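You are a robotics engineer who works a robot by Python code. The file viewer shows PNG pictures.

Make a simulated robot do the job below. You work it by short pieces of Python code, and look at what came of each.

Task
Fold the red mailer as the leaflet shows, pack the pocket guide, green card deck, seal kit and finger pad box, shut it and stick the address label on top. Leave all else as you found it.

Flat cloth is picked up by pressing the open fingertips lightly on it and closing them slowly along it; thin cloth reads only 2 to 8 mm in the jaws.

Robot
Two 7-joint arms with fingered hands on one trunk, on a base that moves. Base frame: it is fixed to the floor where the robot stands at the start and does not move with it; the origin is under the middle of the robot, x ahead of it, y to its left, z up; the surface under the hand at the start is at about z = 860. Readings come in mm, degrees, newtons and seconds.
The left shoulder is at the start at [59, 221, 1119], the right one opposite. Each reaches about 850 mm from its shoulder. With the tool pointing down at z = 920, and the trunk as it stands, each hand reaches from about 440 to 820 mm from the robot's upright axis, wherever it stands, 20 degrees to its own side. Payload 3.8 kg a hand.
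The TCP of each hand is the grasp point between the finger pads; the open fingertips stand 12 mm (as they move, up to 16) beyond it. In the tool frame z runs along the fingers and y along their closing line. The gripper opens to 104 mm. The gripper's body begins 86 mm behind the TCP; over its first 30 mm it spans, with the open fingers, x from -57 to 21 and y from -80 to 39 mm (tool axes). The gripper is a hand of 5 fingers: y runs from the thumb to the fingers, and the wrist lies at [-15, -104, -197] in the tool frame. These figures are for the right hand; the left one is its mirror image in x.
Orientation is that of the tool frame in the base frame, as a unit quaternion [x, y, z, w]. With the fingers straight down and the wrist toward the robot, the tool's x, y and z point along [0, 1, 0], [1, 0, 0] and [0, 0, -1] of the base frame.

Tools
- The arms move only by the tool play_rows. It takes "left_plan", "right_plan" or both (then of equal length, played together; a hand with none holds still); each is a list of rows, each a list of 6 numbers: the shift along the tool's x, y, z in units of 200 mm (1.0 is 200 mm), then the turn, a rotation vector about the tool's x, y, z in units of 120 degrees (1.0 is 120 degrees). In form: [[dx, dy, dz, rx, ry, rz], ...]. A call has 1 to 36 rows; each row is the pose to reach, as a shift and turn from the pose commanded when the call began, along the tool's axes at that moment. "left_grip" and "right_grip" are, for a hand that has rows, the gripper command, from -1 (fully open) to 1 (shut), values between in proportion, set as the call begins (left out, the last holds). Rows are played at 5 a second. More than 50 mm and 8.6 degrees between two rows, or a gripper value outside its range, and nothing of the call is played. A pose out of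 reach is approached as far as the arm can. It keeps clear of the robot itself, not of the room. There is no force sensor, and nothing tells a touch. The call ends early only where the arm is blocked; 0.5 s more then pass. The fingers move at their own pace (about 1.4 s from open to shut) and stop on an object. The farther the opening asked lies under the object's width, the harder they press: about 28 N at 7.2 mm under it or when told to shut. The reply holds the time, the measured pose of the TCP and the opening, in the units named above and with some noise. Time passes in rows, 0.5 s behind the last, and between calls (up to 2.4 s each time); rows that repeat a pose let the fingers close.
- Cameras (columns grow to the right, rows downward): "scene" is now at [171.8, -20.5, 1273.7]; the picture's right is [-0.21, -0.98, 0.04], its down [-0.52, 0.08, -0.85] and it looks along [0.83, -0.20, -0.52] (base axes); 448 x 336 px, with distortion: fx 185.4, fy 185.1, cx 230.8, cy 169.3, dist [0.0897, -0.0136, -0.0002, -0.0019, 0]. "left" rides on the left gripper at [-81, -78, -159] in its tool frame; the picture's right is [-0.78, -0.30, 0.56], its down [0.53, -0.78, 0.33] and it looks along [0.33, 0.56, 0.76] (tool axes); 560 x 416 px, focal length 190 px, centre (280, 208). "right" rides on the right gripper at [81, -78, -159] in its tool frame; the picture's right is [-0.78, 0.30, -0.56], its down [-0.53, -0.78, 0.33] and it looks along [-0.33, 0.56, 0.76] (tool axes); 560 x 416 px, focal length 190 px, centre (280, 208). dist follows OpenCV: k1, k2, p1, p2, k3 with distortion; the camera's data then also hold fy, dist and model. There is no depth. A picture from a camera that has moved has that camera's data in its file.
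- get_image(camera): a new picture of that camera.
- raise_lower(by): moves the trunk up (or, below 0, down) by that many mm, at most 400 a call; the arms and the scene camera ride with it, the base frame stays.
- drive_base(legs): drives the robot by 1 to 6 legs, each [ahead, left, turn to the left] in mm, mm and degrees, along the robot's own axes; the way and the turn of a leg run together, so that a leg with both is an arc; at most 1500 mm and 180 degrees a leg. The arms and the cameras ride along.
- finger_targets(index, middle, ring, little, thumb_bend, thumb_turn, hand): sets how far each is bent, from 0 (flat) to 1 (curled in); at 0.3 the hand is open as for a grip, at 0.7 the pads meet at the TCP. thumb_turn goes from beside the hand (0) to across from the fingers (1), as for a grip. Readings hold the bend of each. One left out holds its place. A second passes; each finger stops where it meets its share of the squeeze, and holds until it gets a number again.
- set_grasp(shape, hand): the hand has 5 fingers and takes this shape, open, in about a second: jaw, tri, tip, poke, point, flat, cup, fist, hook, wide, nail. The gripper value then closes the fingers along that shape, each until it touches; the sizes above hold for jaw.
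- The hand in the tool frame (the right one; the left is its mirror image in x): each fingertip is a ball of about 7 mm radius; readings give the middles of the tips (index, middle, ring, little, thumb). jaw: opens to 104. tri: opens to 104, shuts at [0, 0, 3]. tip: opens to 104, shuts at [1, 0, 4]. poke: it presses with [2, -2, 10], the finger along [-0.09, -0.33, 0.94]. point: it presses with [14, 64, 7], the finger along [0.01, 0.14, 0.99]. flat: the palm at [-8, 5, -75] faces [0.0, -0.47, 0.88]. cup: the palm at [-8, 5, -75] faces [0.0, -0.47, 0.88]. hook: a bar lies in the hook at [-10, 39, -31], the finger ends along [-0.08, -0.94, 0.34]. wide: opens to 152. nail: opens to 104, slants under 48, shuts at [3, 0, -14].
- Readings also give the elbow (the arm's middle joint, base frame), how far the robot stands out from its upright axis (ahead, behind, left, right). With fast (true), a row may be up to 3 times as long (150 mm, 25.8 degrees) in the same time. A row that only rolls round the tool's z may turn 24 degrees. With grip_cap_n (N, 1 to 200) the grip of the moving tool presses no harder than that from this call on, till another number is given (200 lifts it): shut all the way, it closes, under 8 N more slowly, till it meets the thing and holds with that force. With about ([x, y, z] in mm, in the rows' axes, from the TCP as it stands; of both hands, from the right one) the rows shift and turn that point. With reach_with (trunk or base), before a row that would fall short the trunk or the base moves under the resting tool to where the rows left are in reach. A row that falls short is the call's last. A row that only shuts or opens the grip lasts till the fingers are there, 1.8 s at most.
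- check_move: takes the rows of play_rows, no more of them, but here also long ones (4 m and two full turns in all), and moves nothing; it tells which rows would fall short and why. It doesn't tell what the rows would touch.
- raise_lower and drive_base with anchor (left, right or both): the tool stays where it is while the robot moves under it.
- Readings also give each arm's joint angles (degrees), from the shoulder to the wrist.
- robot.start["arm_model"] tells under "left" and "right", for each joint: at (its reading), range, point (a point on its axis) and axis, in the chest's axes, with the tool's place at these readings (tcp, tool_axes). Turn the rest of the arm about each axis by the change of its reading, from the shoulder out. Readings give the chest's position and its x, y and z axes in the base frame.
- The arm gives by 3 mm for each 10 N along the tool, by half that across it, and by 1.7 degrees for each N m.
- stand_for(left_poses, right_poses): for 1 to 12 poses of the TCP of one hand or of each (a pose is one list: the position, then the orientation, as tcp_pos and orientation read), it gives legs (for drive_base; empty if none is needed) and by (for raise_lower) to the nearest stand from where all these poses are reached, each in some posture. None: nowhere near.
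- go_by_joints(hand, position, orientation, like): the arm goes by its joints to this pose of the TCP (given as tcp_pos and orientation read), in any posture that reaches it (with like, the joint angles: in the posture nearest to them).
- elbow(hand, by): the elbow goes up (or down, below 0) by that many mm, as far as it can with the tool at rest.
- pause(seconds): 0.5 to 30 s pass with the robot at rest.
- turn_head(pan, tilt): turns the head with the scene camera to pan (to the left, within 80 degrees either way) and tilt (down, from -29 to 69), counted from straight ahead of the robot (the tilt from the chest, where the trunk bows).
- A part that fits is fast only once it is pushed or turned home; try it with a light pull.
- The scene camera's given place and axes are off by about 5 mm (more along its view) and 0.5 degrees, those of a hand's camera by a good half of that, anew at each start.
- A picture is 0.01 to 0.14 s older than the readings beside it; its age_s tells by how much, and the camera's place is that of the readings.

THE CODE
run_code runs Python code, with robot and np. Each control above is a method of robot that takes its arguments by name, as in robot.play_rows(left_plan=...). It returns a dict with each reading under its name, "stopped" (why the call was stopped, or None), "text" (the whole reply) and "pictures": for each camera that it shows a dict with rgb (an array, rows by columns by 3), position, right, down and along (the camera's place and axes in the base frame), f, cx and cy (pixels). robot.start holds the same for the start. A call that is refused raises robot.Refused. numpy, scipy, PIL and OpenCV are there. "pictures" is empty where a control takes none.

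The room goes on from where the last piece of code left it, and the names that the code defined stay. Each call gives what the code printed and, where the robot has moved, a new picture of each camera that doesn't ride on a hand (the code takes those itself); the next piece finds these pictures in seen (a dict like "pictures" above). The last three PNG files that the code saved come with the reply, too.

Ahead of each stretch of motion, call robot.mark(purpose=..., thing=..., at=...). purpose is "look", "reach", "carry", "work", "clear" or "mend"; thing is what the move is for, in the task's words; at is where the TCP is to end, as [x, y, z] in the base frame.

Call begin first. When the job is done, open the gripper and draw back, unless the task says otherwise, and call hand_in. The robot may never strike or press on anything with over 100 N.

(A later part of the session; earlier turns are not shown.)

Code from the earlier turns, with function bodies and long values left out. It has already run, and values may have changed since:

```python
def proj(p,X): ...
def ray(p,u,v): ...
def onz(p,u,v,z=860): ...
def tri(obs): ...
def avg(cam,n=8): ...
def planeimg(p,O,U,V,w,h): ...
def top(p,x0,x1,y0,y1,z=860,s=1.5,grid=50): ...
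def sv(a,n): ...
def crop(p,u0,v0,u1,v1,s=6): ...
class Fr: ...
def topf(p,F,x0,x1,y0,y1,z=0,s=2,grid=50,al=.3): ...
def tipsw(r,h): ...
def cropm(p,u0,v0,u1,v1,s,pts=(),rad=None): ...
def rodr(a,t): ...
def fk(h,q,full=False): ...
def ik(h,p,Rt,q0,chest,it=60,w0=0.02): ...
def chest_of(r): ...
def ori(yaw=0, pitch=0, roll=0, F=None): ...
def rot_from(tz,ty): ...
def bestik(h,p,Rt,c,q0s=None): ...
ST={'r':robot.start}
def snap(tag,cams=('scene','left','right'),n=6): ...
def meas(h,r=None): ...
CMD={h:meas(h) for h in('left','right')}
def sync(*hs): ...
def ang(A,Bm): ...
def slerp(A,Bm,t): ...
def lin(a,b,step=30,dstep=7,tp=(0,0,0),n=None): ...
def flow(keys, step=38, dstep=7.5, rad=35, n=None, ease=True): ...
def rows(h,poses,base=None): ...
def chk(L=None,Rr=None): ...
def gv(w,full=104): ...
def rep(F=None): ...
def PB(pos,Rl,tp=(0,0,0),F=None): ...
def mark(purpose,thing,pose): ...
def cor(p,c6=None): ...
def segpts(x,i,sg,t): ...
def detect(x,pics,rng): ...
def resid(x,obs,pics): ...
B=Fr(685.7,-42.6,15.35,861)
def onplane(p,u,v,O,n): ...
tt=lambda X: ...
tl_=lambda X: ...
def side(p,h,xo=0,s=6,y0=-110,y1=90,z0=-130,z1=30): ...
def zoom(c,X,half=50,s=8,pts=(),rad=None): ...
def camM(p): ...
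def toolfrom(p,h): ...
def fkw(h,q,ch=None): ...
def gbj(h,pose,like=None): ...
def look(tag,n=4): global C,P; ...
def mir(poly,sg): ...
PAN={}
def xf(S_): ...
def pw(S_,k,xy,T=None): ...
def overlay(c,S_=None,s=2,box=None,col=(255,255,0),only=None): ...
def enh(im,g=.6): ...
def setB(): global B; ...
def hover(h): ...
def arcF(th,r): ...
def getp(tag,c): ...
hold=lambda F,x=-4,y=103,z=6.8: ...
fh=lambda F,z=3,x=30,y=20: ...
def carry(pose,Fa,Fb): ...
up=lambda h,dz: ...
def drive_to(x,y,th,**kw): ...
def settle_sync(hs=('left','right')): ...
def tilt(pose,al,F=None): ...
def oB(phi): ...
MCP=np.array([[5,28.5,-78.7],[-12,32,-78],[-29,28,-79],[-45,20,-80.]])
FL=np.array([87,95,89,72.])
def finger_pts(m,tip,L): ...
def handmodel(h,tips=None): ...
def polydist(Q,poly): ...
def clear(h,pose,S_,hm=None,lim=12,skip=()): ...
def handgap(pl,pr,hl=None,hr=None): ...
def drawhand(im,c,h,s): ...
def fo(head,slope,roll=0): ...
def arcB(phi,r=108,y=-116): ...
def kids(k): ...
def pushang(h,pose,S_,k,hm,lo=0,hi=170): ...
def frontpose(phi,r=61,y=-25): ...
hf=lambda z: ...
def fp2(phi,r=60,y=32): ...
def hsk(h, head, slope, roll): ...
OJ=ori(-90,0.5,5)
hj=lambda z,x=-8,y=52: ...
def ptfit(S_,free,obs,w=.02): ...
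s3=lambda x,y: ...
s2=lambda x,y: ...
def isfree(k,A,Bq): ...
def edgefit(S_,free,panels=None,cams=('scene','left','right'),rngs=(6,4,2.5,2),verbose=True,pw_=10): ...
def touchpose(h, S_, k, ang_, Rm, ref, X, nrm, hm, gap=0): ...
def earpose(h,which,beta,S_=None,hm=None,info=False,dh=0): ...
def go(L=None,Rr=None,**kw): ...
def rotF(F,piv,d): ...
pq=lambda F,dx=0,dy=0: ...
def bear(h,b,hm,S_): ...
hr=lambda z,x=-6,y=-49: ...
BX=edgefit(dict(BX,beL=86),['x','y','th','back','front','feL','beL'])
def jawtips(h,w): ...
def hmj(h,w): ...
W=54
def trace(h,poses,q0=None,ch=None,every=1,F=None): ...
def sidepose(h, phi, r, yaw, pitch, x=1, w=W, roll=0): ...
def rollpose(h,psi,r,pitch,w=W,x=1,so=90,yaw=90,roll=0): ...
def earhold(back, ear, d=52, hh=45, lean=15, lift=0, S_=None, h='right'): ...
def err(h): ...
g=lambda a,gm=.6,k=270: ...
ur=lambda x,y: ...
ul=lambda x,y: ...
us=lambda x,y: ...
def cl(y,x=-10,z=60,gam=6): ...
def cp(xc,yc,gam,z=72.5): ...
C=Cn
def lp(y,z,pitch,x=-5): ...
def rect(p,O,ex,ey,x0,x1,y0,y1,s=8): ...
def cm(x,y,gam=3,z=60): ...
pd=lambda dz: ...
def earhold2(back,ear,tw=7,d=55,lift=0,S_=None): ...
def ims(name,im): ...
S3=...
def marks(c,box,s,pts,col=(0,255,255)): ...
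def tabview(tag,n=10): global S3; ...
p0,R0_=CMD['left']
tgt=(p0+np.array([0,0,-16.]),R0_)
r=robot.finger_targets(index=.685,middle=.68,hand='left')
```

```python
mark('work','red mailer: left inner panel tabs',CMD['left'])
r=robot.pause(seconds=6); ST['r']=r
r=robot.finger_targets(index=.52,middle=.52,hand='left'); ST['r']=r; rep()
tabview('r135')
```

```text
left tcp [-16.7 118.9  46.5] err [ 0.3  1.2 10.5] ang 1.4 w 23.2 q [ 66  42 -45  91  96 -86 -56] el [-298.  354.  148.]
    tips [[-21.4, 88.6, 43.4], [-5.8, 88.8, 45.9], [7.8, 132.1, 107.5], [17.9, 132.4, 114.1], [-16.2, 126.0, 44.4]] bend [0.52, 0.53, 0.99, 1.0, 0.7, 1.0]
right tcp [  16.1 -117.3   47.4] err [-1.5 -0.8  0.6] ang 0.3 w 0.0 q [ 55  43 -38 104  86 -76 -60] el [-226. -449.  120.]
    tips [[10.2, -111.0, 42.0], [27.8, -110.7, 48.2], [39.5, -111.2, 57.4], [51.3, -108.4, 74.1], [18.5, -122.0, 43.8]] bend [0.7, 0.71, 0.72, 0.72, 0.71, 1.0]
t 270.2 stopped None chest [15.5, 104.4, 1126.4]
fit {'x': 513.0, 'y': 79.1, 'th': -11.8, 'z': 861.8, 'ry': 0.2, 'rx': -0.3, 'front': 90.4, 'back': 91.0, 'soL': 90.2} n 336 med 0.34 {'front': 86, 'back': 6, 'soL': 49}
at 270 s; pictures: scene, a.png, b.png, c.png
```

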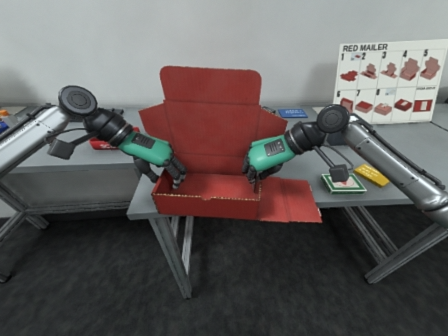

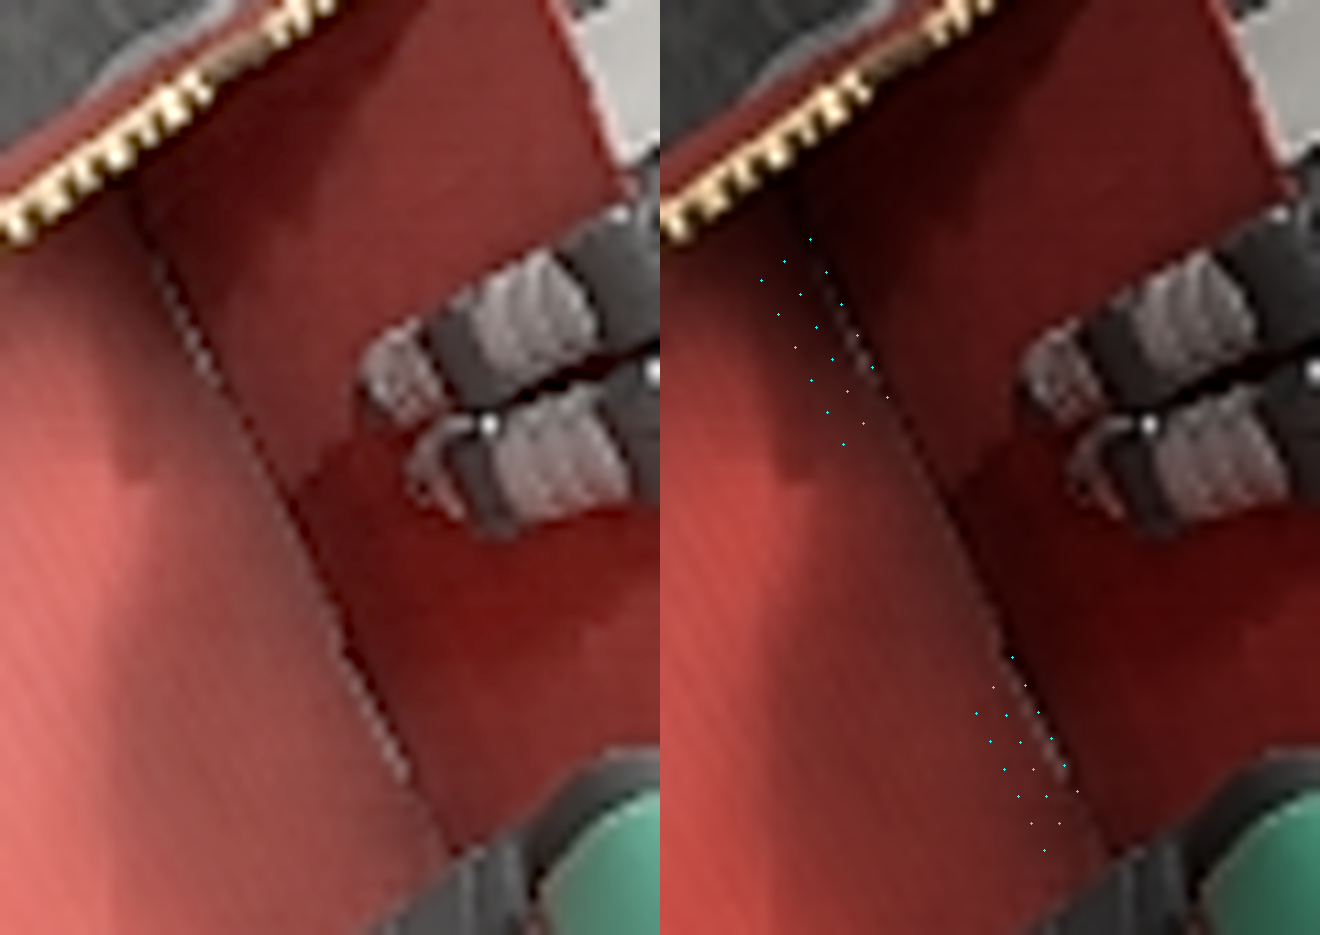

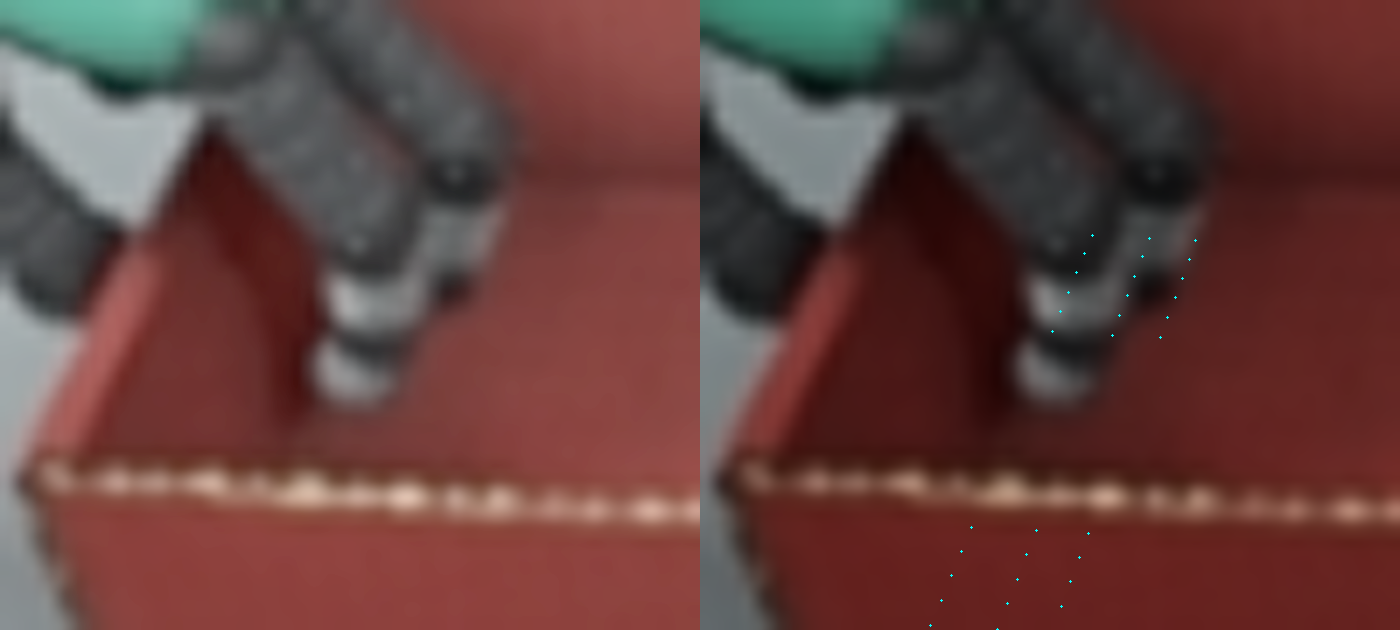

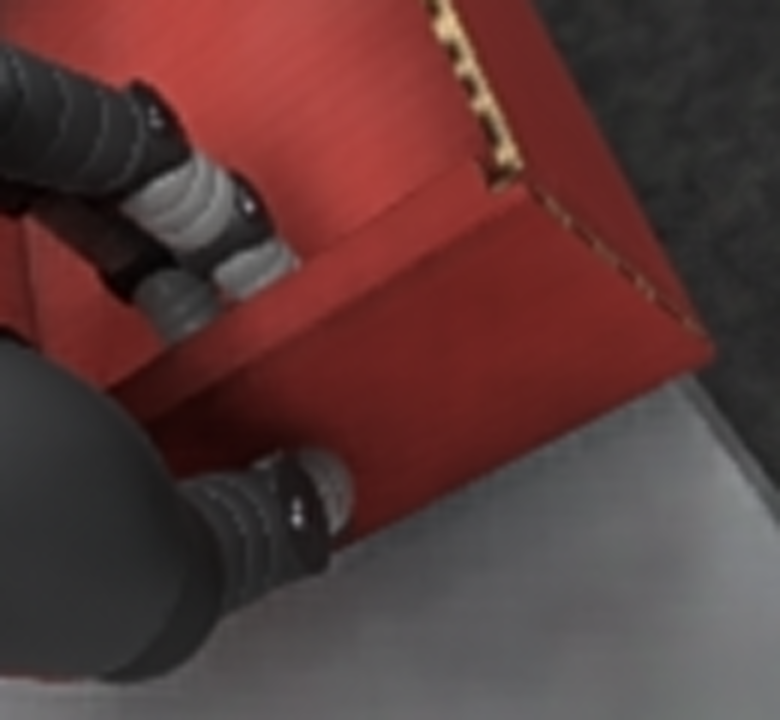

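```python
r=robot.pause(seconds=3); ST['r']=r
p0,R0_=CMD['left']
tgt=(p0+np.array([0,0,26.]),R0_)
mark('clear','red mailer: left side wall',tgt)
r=robot.finger_targets(thumb_bend=.58,hand='left'); ST['r']=r
go(lin(CMD['left'],tgt,n=5))
tabview('r136')
```

```text
left tcp [-18.  120.1  66.3] err [-1.   2.5  4.3] ang 0.3 w 40.0 q [ 69  42 -46  90  99 -88 -54] el [-294.  358.  155.]
    tips [[-22.7, 89.9, 63.3], [-5.7, 90.1, 64.9], [4.9, 133.7, 129.5], [16.6, 133.7, 133.2], [-17.1, 143.8, 63.2]] bend [0.52, 0.52, 1.0, 1.0, 0.57, 1.0]
right tcp [  16.6 -116.6   47.5] err [-1.  -0.1  0.7] ang 0.1 w 0.0 q [ 56  43 -38 105  87 -76 -60] el [-225. -452.  117.]
    tips [[10.2, -111.5, 43.3], [28.5, -110.4, 48.1], [41.2, -107.6, 55.5], [51.7, -107.6, 74.2], [19.0, -121.3, 43.9]] bend [0.7, 0.71, 0.71, 0.72, 0.71, 1.0]
t 276.2 stopped None chest [17.2, 105.1, 1125.6]
fit {'x': 514.8, 'y': 83.6, 'th': -11.5, 'z': 862.5, 'ry': 0.6, 'rx': -0.4, 'front': 88.0, 'back': 91.7, 'soL': 89.0} n 375 med 0.33 {'front': 95, 'back': 3, 'soL': 47}
at 276 s; pictures: scene, a.png, b.png, c.png
```

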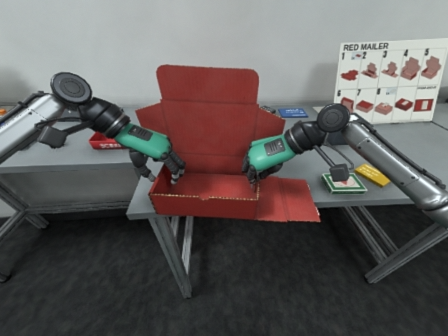

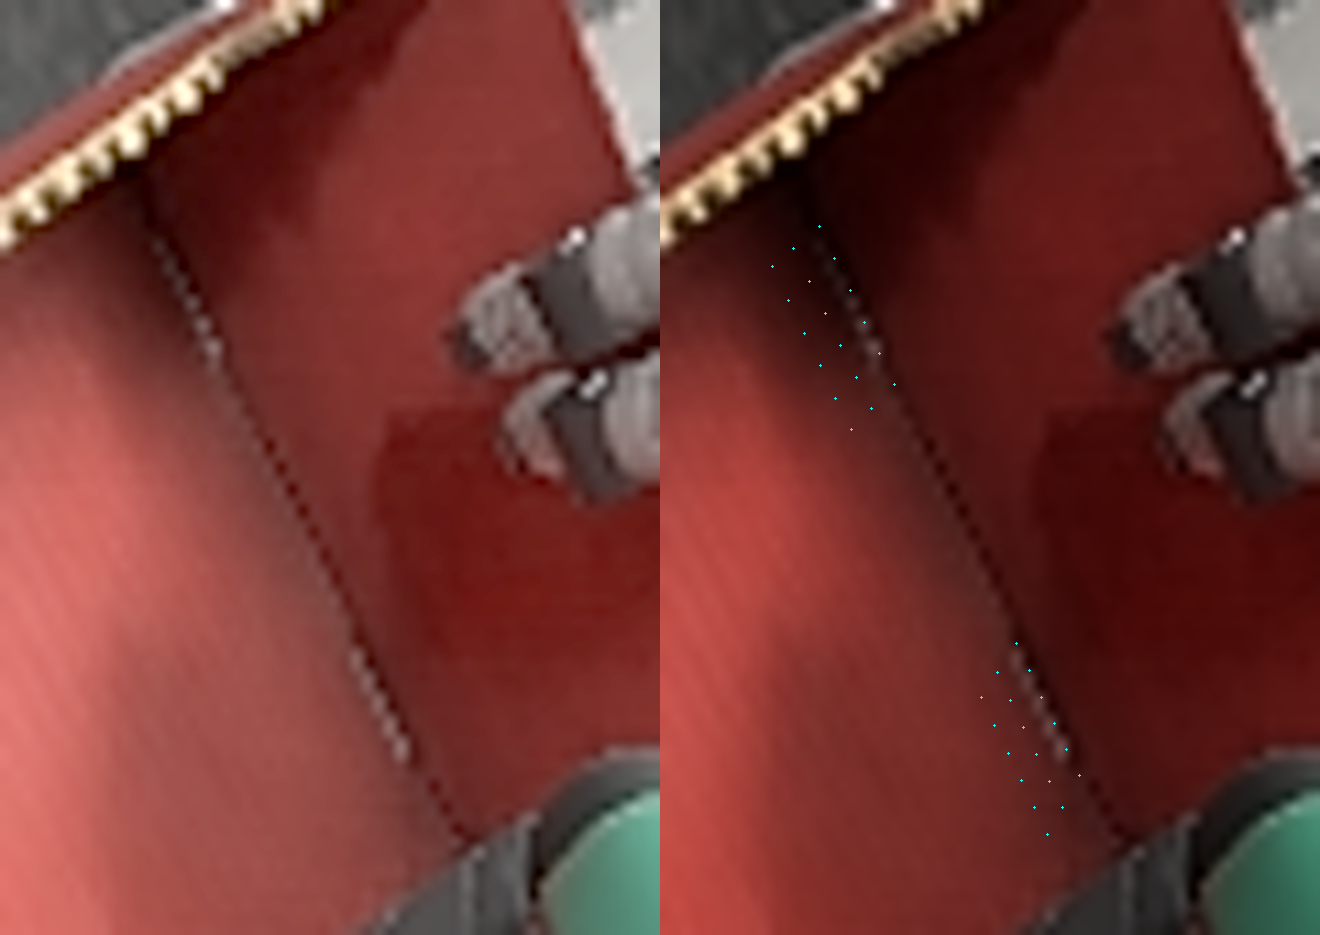

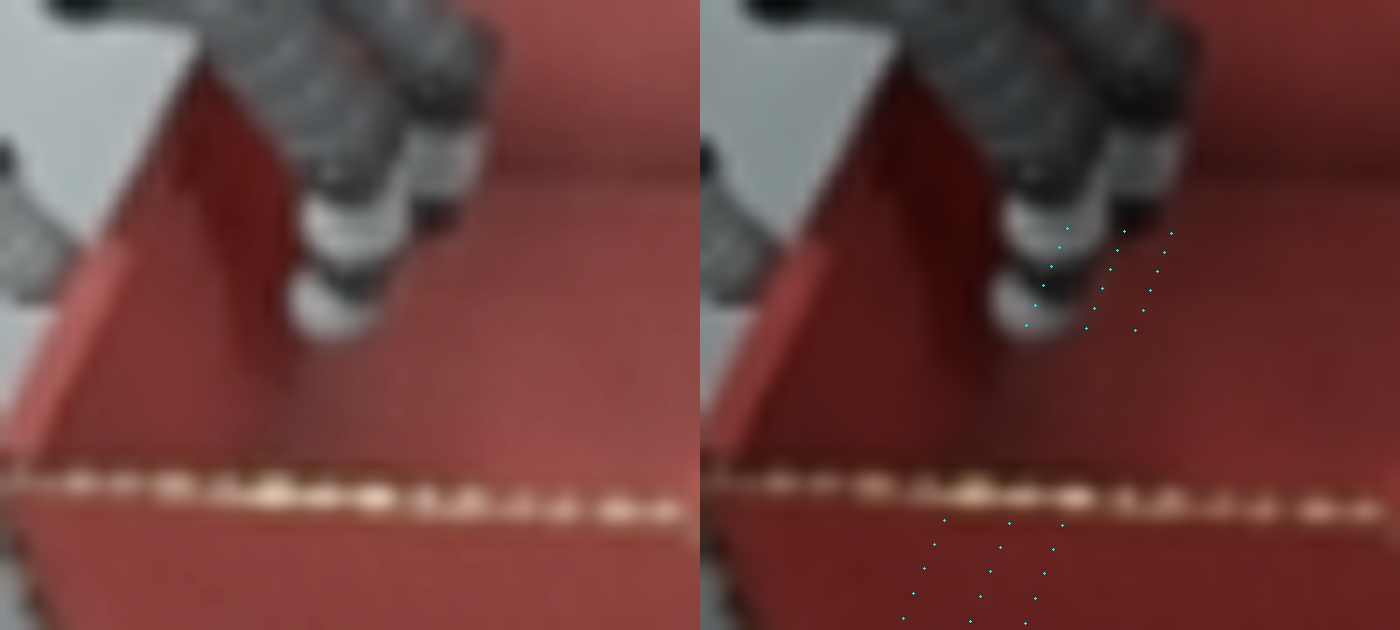

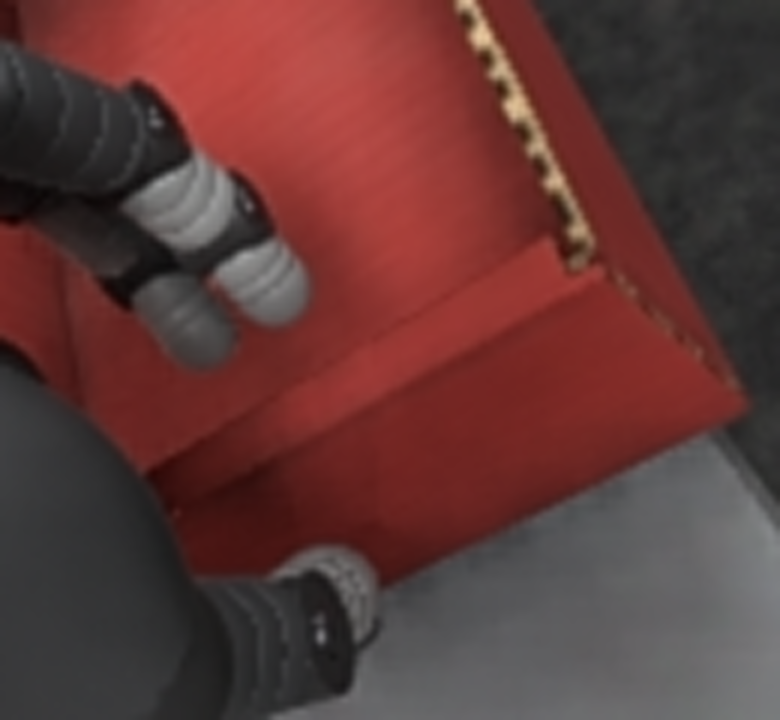

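```python
BX.update(S3); BX.update(stL=88,siL=92,soL=90); setB()
print(W, MCP, FL)
print({k:v[3] for k,v in PAN.items()})
```

```text
54 [[  5.   28.5 -78.7]
 [-12.   32.  -78. ]
 [-29.   28.  -79. ]
 [-45.   20.  -80. ]] [87. 95. 89. 72.]
{'base': [(-76.5, -120.5), (-76.5, 120.5), (76.5, 120.5), (76.5, -120.5)], 'front': [(-76.5, 117.5), (-151.5, 117.5), (-151.5, 11), (-144, 8), (-141, 0), (-144, -8), (-151.5, -11), (-151.5, -117.5), (-76.5, -117.5)], 'back': [(76.5, 117.5), (151.5, 117.5), (151.5, -117.5), (76.5, -117.5)], 'lid': [(151.5, 109.5), (300.3, 109.5), (300.3, -109.5), (151.5, -109.5)], 'tuck': [(300.3, 106), (348, 104.5), (363, 99), (369.5, 85), (369.5, -85), (363, -99), (348, -104.5), (300.3, -106)], 'feL': [(-79, 117.5), (-79.5, 187), (-82, 189.8), (-133, 189.8), (-146, 166), (-149.3, 117.5)], 'beL': [(79, 117.5), (79.5, 187), (82, 189.8), (133, 189.8), (146, 166), (149.3, 117.5)], 'soL': [(-77.5, 120.5), (-77.5, 196), (77.5, 196), (77.5, 120.5)], 'stL': [(-73.7, 196), (-73.5, 203.5), (73.5, 203.5), (73.7, 196)], 'siL': [(-73.5, 203.5), (-70.8, 275.8), (70.8, 275.8), (73.5, 203.5)], 'duL': [(153, 109.5), (157, 125), (168, 141), (190, 159), (217, 175), (271, 175), (294.5, 109.5)], 'feR': [(-79, -117.5), (-79.5, -187), (-82, -189.8), (-133, -189.8), (-146, -166), (-149.3, -117.5)], 'beR': [(79, -117.5), (79.5, -187), (82, -189.8), (133, -189.8), (146, -166), (149.3, -117.5)], 'soR': [(-77.5, -120.5), (-77.5, -196), (77.5, -196), (77.5, -120.5)], 'stR': [(-73.7, -196), (-73.5, -203.5), (73.5, -203.5), (73.7, -196)], 'siR': [(-73.5, -203.5), (-70.8, -275.8), (70.8, -275.8), (73.5, -203.5)], 'duR': [(153, -109.5), (157, -125), (168, -141), (190, -159), (217, -175), (271, -175), (294.5, -109.5)]}
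at 276 s; pictures: none, as the robot has not moved
```

```python
settle_sync(('left',))
print(B.l(CMD['left'][0]),B.l(CMD['right'][0]), (B.R.T@CMD['right'][1]).round(2))
hmR54=hmj('right',54); hmL70=hmj('left',70)
hl=lambda z,x=-8,y=38: PB((x,y,z),OJ)
def sideR(phi,r,yaw,pitch,xt):
    ps,inf=sidepose('right',phi,r,yaw,pitch,x=xt); return ps,inf
KS=[]
for phi,r,yaw,pitch,xt in [(0,118,72,50,-50),(10,114,73,48,-50),(20,111,75,44,-50),(30,110,78,40,-49),(45,110,82,35,-44),(60,114,86,30,-34),(75,119,90,25,-25),(90,124,90,21,-18)]:
    ps,inf=sideR(phi,r,yaw,pitch,xt); KS.append(ps)
    print(phi,B.l(ps[0]).round(),inf,clear('right',ps,dict(BX,soR=phi),hmR54,14,skip=('siR',)))
RS=[]
for psi,r,pitch,w in[(20,44,21,54),(40,46,21,54),(60,47,21,54),(80,47,21,54),(95,48,20,54),(110,50,18,54),(125,54,15,54),(140,60,12,54)]:
    ps,inf,S_=rollpose('right',psi,r,pitch,w,x=-12); RS.append(ps)
    print(psi,B.l(ps[0]).round(),inf,clear('right',ps,S_,hmR54,14,skip=('siR',)),handgap(hl(10),ps,hmL70,hmR54),clear('left',hl(10),S_,hmL70,25))
q=trace('right',flow([CMD['right'],up('right',60),PB((-72,-322,40),ori(72,50,0)),PB((-72,-322,-100),ori(72,50,0))],step=45)+KS+RS,every=2)
```

```text
left cam-read [ 0.2 -1.9 -1.4]
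[-19.  115.3  65.6] [  17.7 -120.2   46.8] [[-0.9 -0.3  0.3]
 [-0.2  1.   0.1]
 [-0.3  0.1 -0.9]]
0 [ -69. -259.  -75.] ('siR', 'middle1', [-62.0, -277.0]) {}
10 [ -68. -263.  -48.] ('siR', 'middle1', [-59.0, -273.0]) {}
20 [ -68. -264.  -22.] ('siR', 'middle1', [-53.0, -256.0]) {}
30 [ -65. -263.    3.] ('siR', 'middle1', [-51.0, -259.0]) {}
45 [ -59. -253.   39.] ('siR', 'middle1', [-45.0, -264.0]) {}
60 [ -46. -235.   73.] ('siR', 'middle1', [-34.0, -273.0]) {}
75 [ -35. -206.  102.] ('siR', 'middle2', [-25.0, -274.0]) {}
90 [ -28. -171.  119.] ('siR', 'middle2', [-18.0, -261.0]) {}
20 [ -22. -148.  123.] ('middle2', [-12.0, -266.0]) {} ('middle1', 'middle3', 110) {'base': ('index3', -3), 'siL': ('thumb3', 22), 'table': ('thumb3', -1)}
40 [ -22. -128.  118.] ('middle3', [-12.0, -249.0]) {} ('middle1', 'middle3', 90) {'base': ('index3', -3), 'siL': ('thumb3', 22), 'table': ('thumb3', -1)}
60 [ -22. -113.  108.] ('middle3', [-12.0, -250.0]) {} ('middle1', 'middle3', 72) {'base': ('index3', -3), 'siL': ('thumb3', 22), 'table': ('thumb3', -1)}
80 [ -22. -103.   93.] ('middle3', [-12.0, -250.0]) {'feR': ('thumb3', 9), 'soR': ('thumb3', 5), 'stR': ('thumb3', 6)} ('middle1', 'middle3', 56) {'base': ('index3', -3), 'siL': ('thumb3', 22), 'table': ('thumb3', -1)}
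95 [-22. -99.  81.] ('middle3', [-12.0, -251.0]) {'feR': ('thumb3', 3), 'soR': ('thumb3', 1), 'stR': ('thumb3', 5)} ('middle1', 'middle3', 46) {'base': ('index3', -3), 'siL': ('thumb3', 22), 'table': ('thumb3', -1)}
110 [-22. -97.  67.] ('middle3', [-12.0, -253.0]) {'feR': ('thumb3', 2), 'soR': ('thumb3', 0), 'stR': ('thumb2', 4)} ('middle1', 'middle2', 37) {'base': ('index3', -3), 'siL': ('thumb3', 22), 'siR': ('middle1', 18), 'table': ('thumb3', -1)}
125 [-22. -98.  54.] ('middle3', [-12.0, -257.0]) {'feR': ('thumb3', 3), 'soR': ('thumb3', 1), 'stR': ('thumb2', 6)} ('middle1', 'middle2', 28) {'base': ('index3', -3), 'siL': ('thumb3', 22), 'siR': ('middle1', 24), 'table': ('thumb3', -1)}
140 [ -23. -102.   38.] ('middle3', [-12.0, -263.0]) {'feR': ('thumb3', 7), 'soR': ('thumb3', 5), 'stR': ('thumb1', 8)} ('middle1', 'middle2', 23) {'base': ('index3', -3), 'siL': ('thumb3', 22), 'table': ('thumb3', -1)}
0 [  18. -120.   66.] [ 60  45 -40 104  90 -76 -59] e 0.0 el [-219. -460.  134.]
2 [   2. -155.   95.] [ 55  55 -34 109 102 -70 -59] e 0.0 el [-252. -502.  148.]
4 [ -21. -208.   78.] [ 26  63 -11 113 115 -63 -68] e 0.0 el [-326. -539.  133.]
6 [ -45. -260.   60.] [  3  48  16 112 117 -72 -72] e 0.0 el [-392. -512.   67.]
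8 [ -68. -313.   39.] [ -4  33  30 107 119 -82 -74] e 0.0 el [-434. -465.   22.]
10 [ -72. -322.  -45.] [ -4  27  27  95 117 -86 -86] e 0.0 el [-441. -440.    6.]
12 [ -72. -322. -100.] [ -2  26  24  86 116 -88 -95] e 0.0 el [-434. -432.    1.]
14 [ -68. -263.  -48.] [ -4  25  21 102 111 -80 -83] e 0.0 el [-443. -427.   -1.]
16 [ -65. -263.    3.] [  0  34  19 108 111 -80 -71] e 0.0 el [-417. -466.   23.]
18 [ -46. -235.   73.] [ 18  48   6 109 112 -80 -58] e 0.0 el [-341. -503.   72.]
20 [ -28. -171.  119.] [ 45  50 -18 108 107 -79 -45] e 0.0 el [-263. -493.  117.]
22 [ -22. -128.  118.] [ 51  47 -27 107 104 -75 -42] e 0.0 el [-242. -475.  120.]
24 [ -22. -103.   93.] [ 51  45 -31 107 101 -72 -42] e 0.0 el [-240. -467.  112.]
26 [-22. -97.  67.] [ 51  45 -35 106  98 -70 -42] e 0.0 el [-238. -465.  111.]
28 [ -23. -102.   38.] [ 54  46 -41 106  95 -71 -41] e 0.0 el [-234. -466.  118.]
at 276 s; pictures: none, as the robot has not moved
```

```python
OK1=ori(72,50,0)
kR1=(CMD['right'][0]+B.d([-10,-4,52]),CMD['right'][1])
kR2=(B.w((-35,-215,92)),slerp(CMD['right'][1],B.R@OK1,.5))
kR3=PB((-72,-335,20),OK1)
Rp=[CMD['right']]*2+flow([CMD['right'],kR1,kR2,kR3],step=38,rad=25)
kL1=(CMD['left'][0]+B.d([0,-4,38]),CMD['left'][1])
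hmLn=handmodel('left')
Lp=[CMD['left']]*2+flow([CMD['left'],kL1,hl(104,-12,80)],n=len(Rp)-2,rad=12)
print([clear('right',p,BX,hmR54,6) for p in Rp[2:]]); print([clear('left',p,BX,hmLn,6) for p in Lp])
mark('reach','red mailer: right side flap',kR3)
go(Lp,Rp,rg=gv(54))
look('r137',4)
S3=edgefit(dict(BX,back=89),['x','y','th','z','ry','rx','front','back','soL','feR','beR','soR'])
sv(overlay('scene',S3,4,(120,50,340,240)),'a.png'); sv(overlay('right',S3,2),'b.png'); sv(crop(C['left'],150,100,450,350,3),'c.png')
```

```text
[{}, {}, {}, {}, {}, {}, {}, {}, {}, {}, {}]
[{}, {}, {}, {}, {}, {}, {}, {}, {}, {}, {}, {}, {}]
left tcp [-12.5  78.8 100. ] err [-0.5 -1.2 -4. ] ang 0.4 w 40.0 q [ 73  38 -47  93  96 -89 -51] el [-279.  334.  168.]
    tips [[-18.0, 48.8, 95.9], [-1.2, 48.4, 98.8], [6.0, 90.0, 165.1], [17.4, 89.5, 169.6], [-10.5, 102.4, 97.6]] bend [0.52, 0.52, 1.0, 1.0, 0.57, 1.0]
right tcp [ -76.5 -334.5   19.9] err [-4.5  0.5 -0.1] ang 0.3 w 53.6 q [-15  45  27 103 136 -74 -86] el [-457. -517.   69.]
    tips [[-74.9, -309.0, 43.6], [-58.3, -314.6, 43.7], [-44.3, -322.3, 46.7], [-31.0, -334.4, 54.9], [-82.9, -353.7, -9.2]] bend [0.49, 0.49, 0.49, 0.49, 0.5, 1.0]
t 280.8 stopped None chest [17.3, 104.9, 1125.9]
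fit {'x': 513.3, 'y': 84.6, 'th': -11.3, 'z': 861.1, 'ry': -0.6, 'rx': -0.1, 'front': 92.4, 'back': 90.3, 'soL': 89.2, 'feR': 85.4, 'beR': 84.9, 'soR': 1.2} n 599 med 0.34 {'front': 105, 'back': 10, 'soL': 78, 'feR': 9, 'beR': 25, 'soR': 16}
at 281 s; pictures: scene, a.png, b.png, c.png
```

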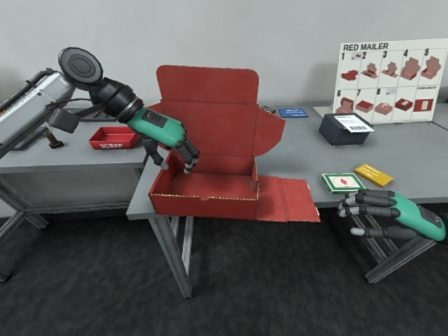

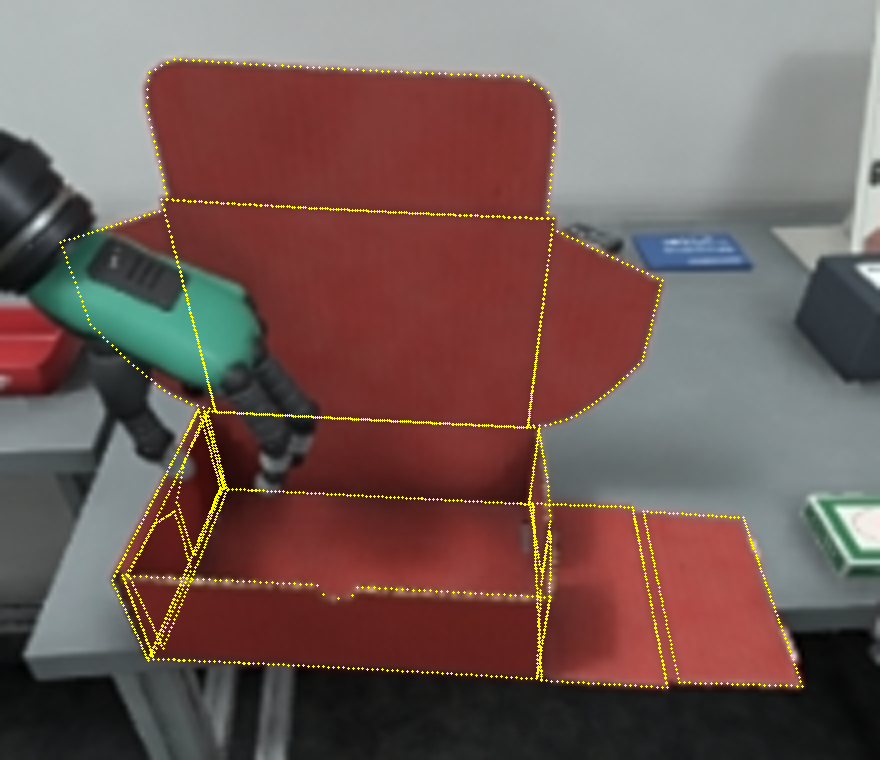

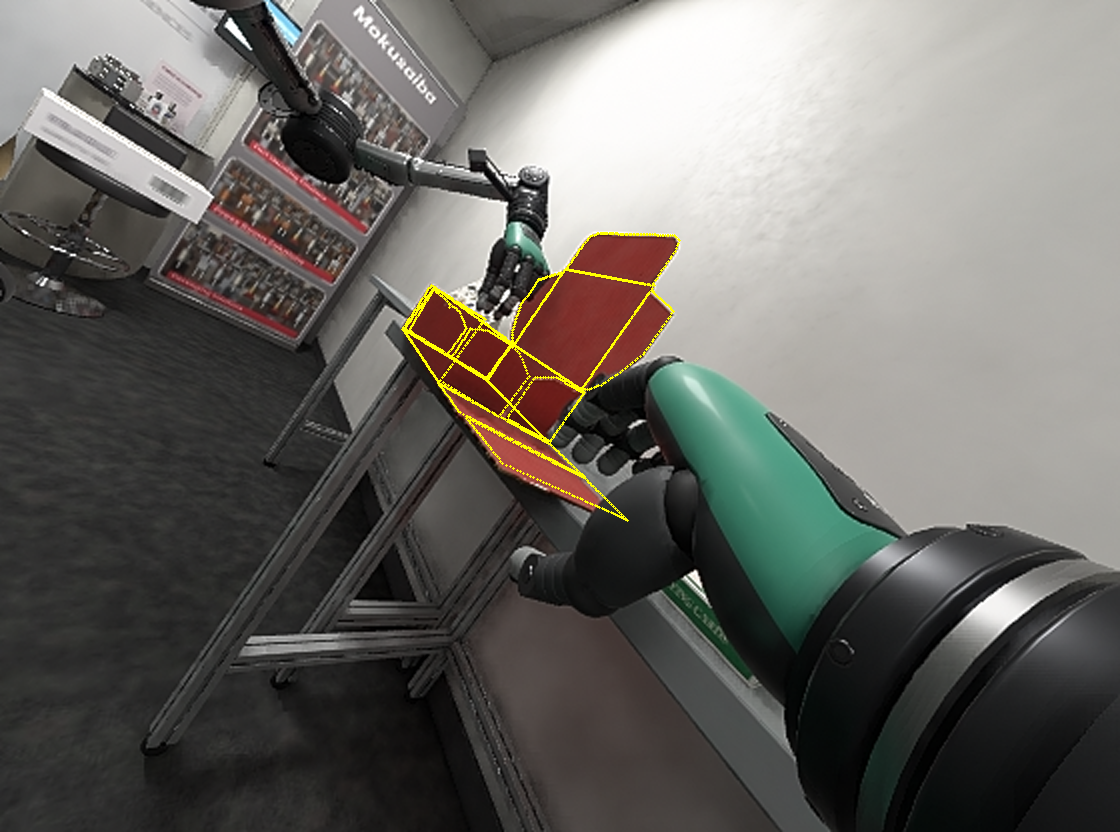

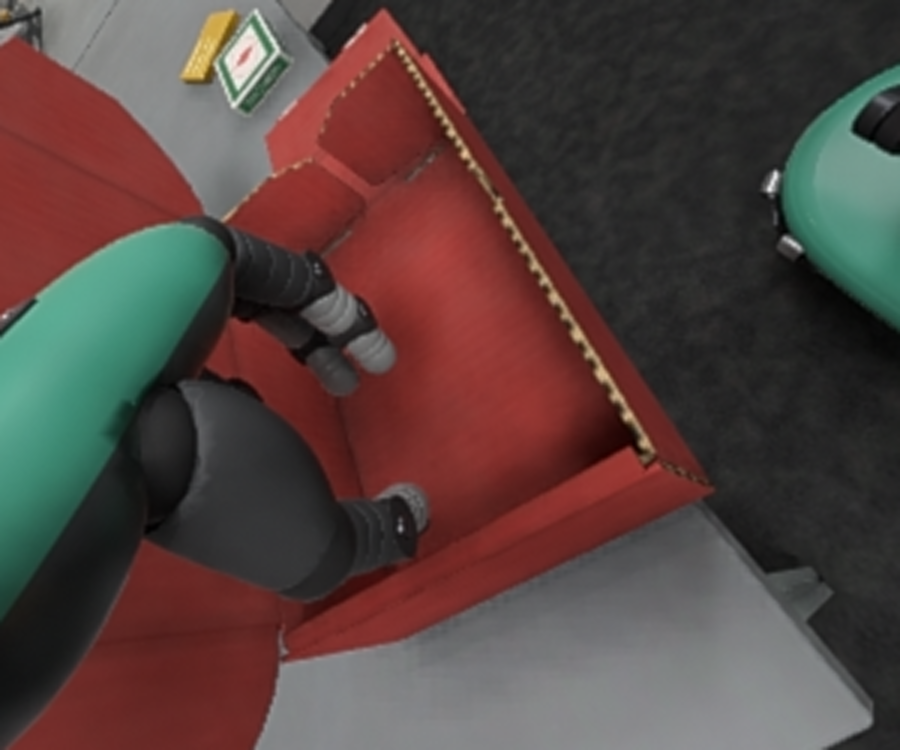

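```python
CMD['left']=(CMD['left'][0]-B.d([-0.5,1.4,3.7]),CMD['left'][1])
BX.update(x=513.6,y=84.4,th=-11.3,z=862,ry=0,rx=0,front=90,back=90,soL=90,feR=86,beR=86,soR=0); setB()
KS=[sideR(*k)[0] for k in [(0,118,72,50,-50),(10,114,73,48,-50),(20,111,75,44,-50),(30,110,78,40,-49),(45,110,82,35,-44),(60,114,86,30,-34),(75,119,90,25,-25),(90,124,90,21,-18)]]
k3=PB((-73,-332,-100),OK1); k4=(KS[0][0]+[0,0,-24],KS[0][1]); k5=(KS[0][0]+[0,0,-8],KS[0][1])
Rp=flow([CMD['right'],k3,k4,k5],step=26,rad=20)
Lp=flow([CMD['left'],hl(98,-9,42),hl(60),hl(18)],n=len(Rp)-3,rad=14)+[hl(z) for z in(13,9.5,7.5)]
print(len(Rp),[clear('right',p,BX,hmR54,10) for p in Rp]); print([clear('left',p,BX,hmL70,6) for p in Lp[:-3]])
mark('reach','red mailer: right side flap',k5)
go(Lp,Rp,lg=gv(70))
look('r138',4)
S3=edgefit(BX,['x','y','th','front','back','soL','feR','beR','soR'])
sv(overlay('scene',S3,4,(120,50,380,280)),'a.png'); sv(overlay('right',S3,2),'b.png')
```

```text
10 [{}, {}, {}, {}, {}, {}, {}, {}, {}, {'siR': ('middle1', 8)}]
[{}, {}, {}, {}, {}, {}, {'base': ('thumb3', 5)}]
left tcp [-9.6 36.9 14.4] err [-1.6 -1.1  6.9] ang 0.3 w 71.2 q [ 66  34 -52  93  88 -80 -52] el [-277.  317.  132.]
    tips [[-14.5, -5.0, 9.8], [1.0, -5.7, 13.0], [17.4, -4.3, 17.7], [32.3, -7.2, 31.9], [-9.5, 79.1, 11.4]] bend [0.43, 0.44, 0.43, 0.43, 0.42, 0.99]
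right tcp [ -67.1 -258.8  -87.3] err [ 1.1  0.  -0.8] ang 0.1 w 53.6 q [ -7  36   9  95 127 -68 -97] el [-442. -473.   26.]
    tips [[-65.4, -233.2, -63.7], [-48.9, -238.9, -63.5], [-34.8, -246.5, -60.5], [-21.6, -258.6, -52.4], [-73.6, -278.0, -116.3]] bend [0.49, 0.49, 0.49, 0.49, 0.5, 1.0]
t 283.9 stopped None chest [16.2, 104.5, 1125.3]
fit {'x': 514.5, 'y': 85.5, 'th': -11.2, 'front': 89.9, 'back': 91.2, 'soL': 90.1, 'feR': 73.8, 'beR': 83.9, 'soR': 1.3} n 455 med 0.33 {'front': 83, 'back': 9, 'soL': 51, 'feR': 13, 'beR': 24, 'soR': 19}
at 284 s; pictures: scene, a.png, b.png
```

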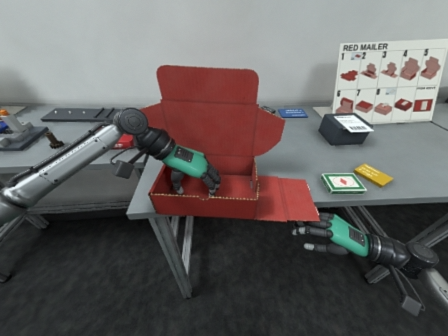

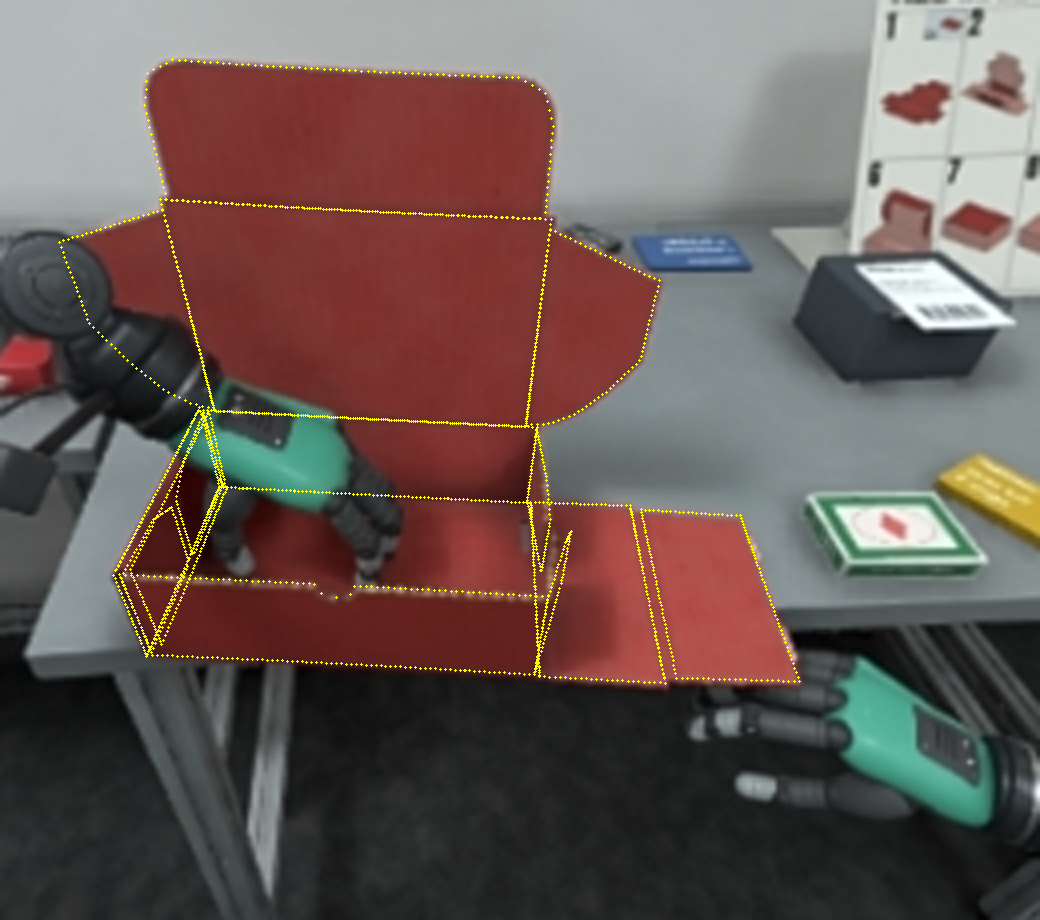

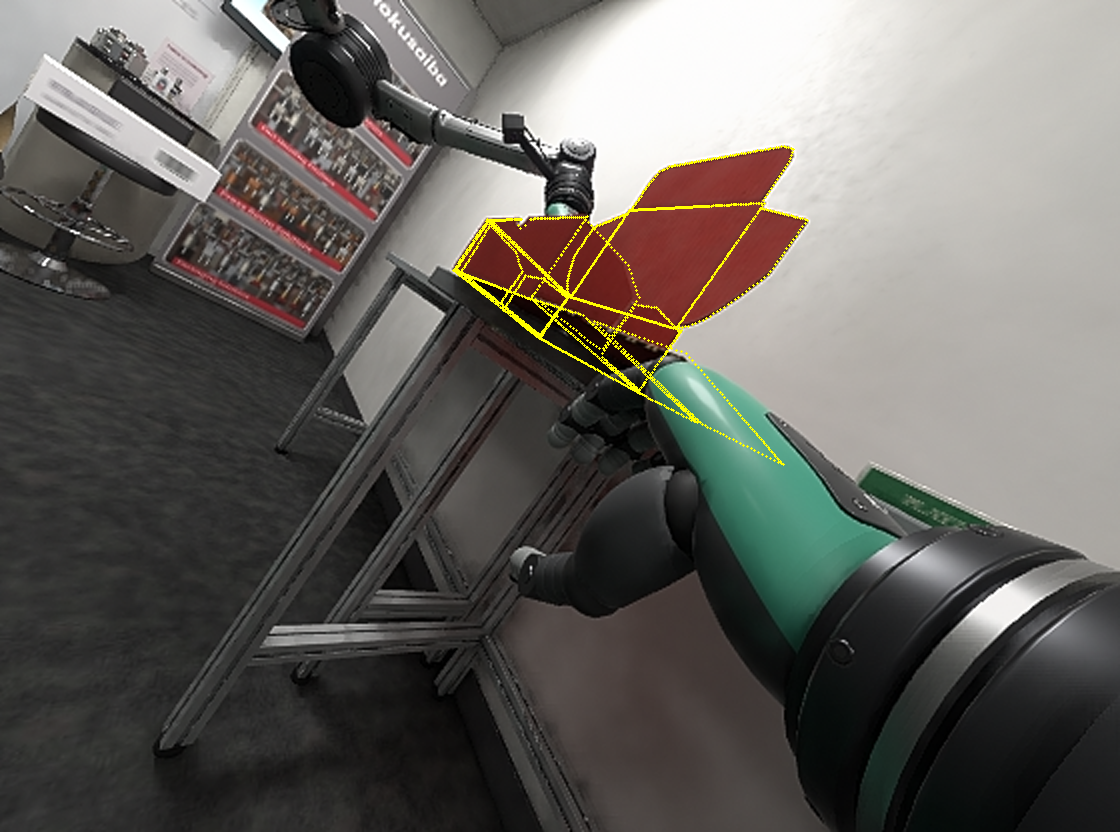

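```python
BX.update(x=514,y=85,th=-11.3); setB()
KS=[sideR(*k)[0] for k in [(0,118,73,50,-55),(10,114,75,48,-56),(20,111,76,44,-56),(30,110,78,40,-54),(45,110,82,35,-46),(60,114,86,30,-35),(75,119,90,25,-25),(90,124,90,21,-18)]]
RS=[rollpose('right',psi,r,pitch,54,x=-12)[0] for psi,r,pitch in[(20,44,21),(40,46,21),(60,47,21)]]
A=flow([CMD['right']]+KS+RS,step=22,rad=12,ease=True)
def tabgap(pose,hm):
    X,r,nm=hm; X=pose[0]+X@pose[1].T
    dx=np.maximum(459+.054*X[:,1]-X[:,0],0); dz=np.maximum(np.maximum(X[:,2]-860,790-X[:,2]),0); d=np.hypot(dx,dz)-r; i=d.argmin(); return nm[i],round(float(d[i]))
print([tabgap(p,hmR54) for p in A[:12]])
assert min(tabgap(p,hmR54)[1] for p in A)>=4
mark('work','red mailer: right side wall',A[-1])
go(None,A)
look('r139',4)
S3=edgefit(dict(BX,soR=88,stR=32,siR=28,feR=90,beR=90),['x','y','th','front','back','soR','stR','siR'],panels=['base','front','back','lid','tuck','soL','soR','stR','siR','duL','duR'])
sv(overlay('scene',S3,5,(130,50,350,240)),'a.png'); sv(overlay('left',S3,4,(130,40,380,260)),'b.png'); sv(crop(C['right'],150,100,450,350,3),'c.png')
```

```text
[('little3', 8), ('little3', 9), ('little3', 9), ('little3', 16), ('ring3', 26), ('ring3', 40), ('thumb3', 47), ('thumb3', 51), ('thumb3', 59), ('thumb3', 70), ('thumb3', 81), ('thumb3', 91)]
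left tcp [-9.8 36.1 14.2] err [-1.5 -1.2  6.7] ang 0.4 w 72.6 q [ 66  34 -52  93  89 -79 -53] el [-278.  317.  131.]
    tips [[-15.5, -6.9, 10.0], [0.8, -6.6, 13.1], [17.2, -5.2, 17.8], [32.0, -8.0, 32.1], [-8.5, 81.2, 10.5]] bend [0.43, 0.44, 0.43, 0.43, 0.41, 0.99]
right tcp [ -26.4 -117.8  114.7] err [-3.4 -3.8  7.4] ang 0.9 w 52.3 q [ 52  47 -29 108 104 -73 -42] el [-242. -477.  122.]
    tips [[-32.1, -88.0, 123.6], [-15.0, -87.1, 124.1], [0.5, -86.2, 128.2], [16.7, -88.9, 139.0], [-26.7, -149.4, 98.8]] bend [0.53, 0.51, 0.49, 0.49, 0.49, 1.0]
t 287.5 stopped None chest [14.5, 103.2, 1124.1]
fit {'x': 522.5, 'y': 98.6, 'th': -10.0, 'front': 86.2, 'back': 71.2, 'soR': 89.1, 'stR': 24.2, 'siR': 13.8} n 323 med 0.37 {'front': 92, 'back': 0, 'soR': 32, 'stR': 10, 'siR': 47}
at 288 s; pictures: scene, a.png, b.png, c.png
```

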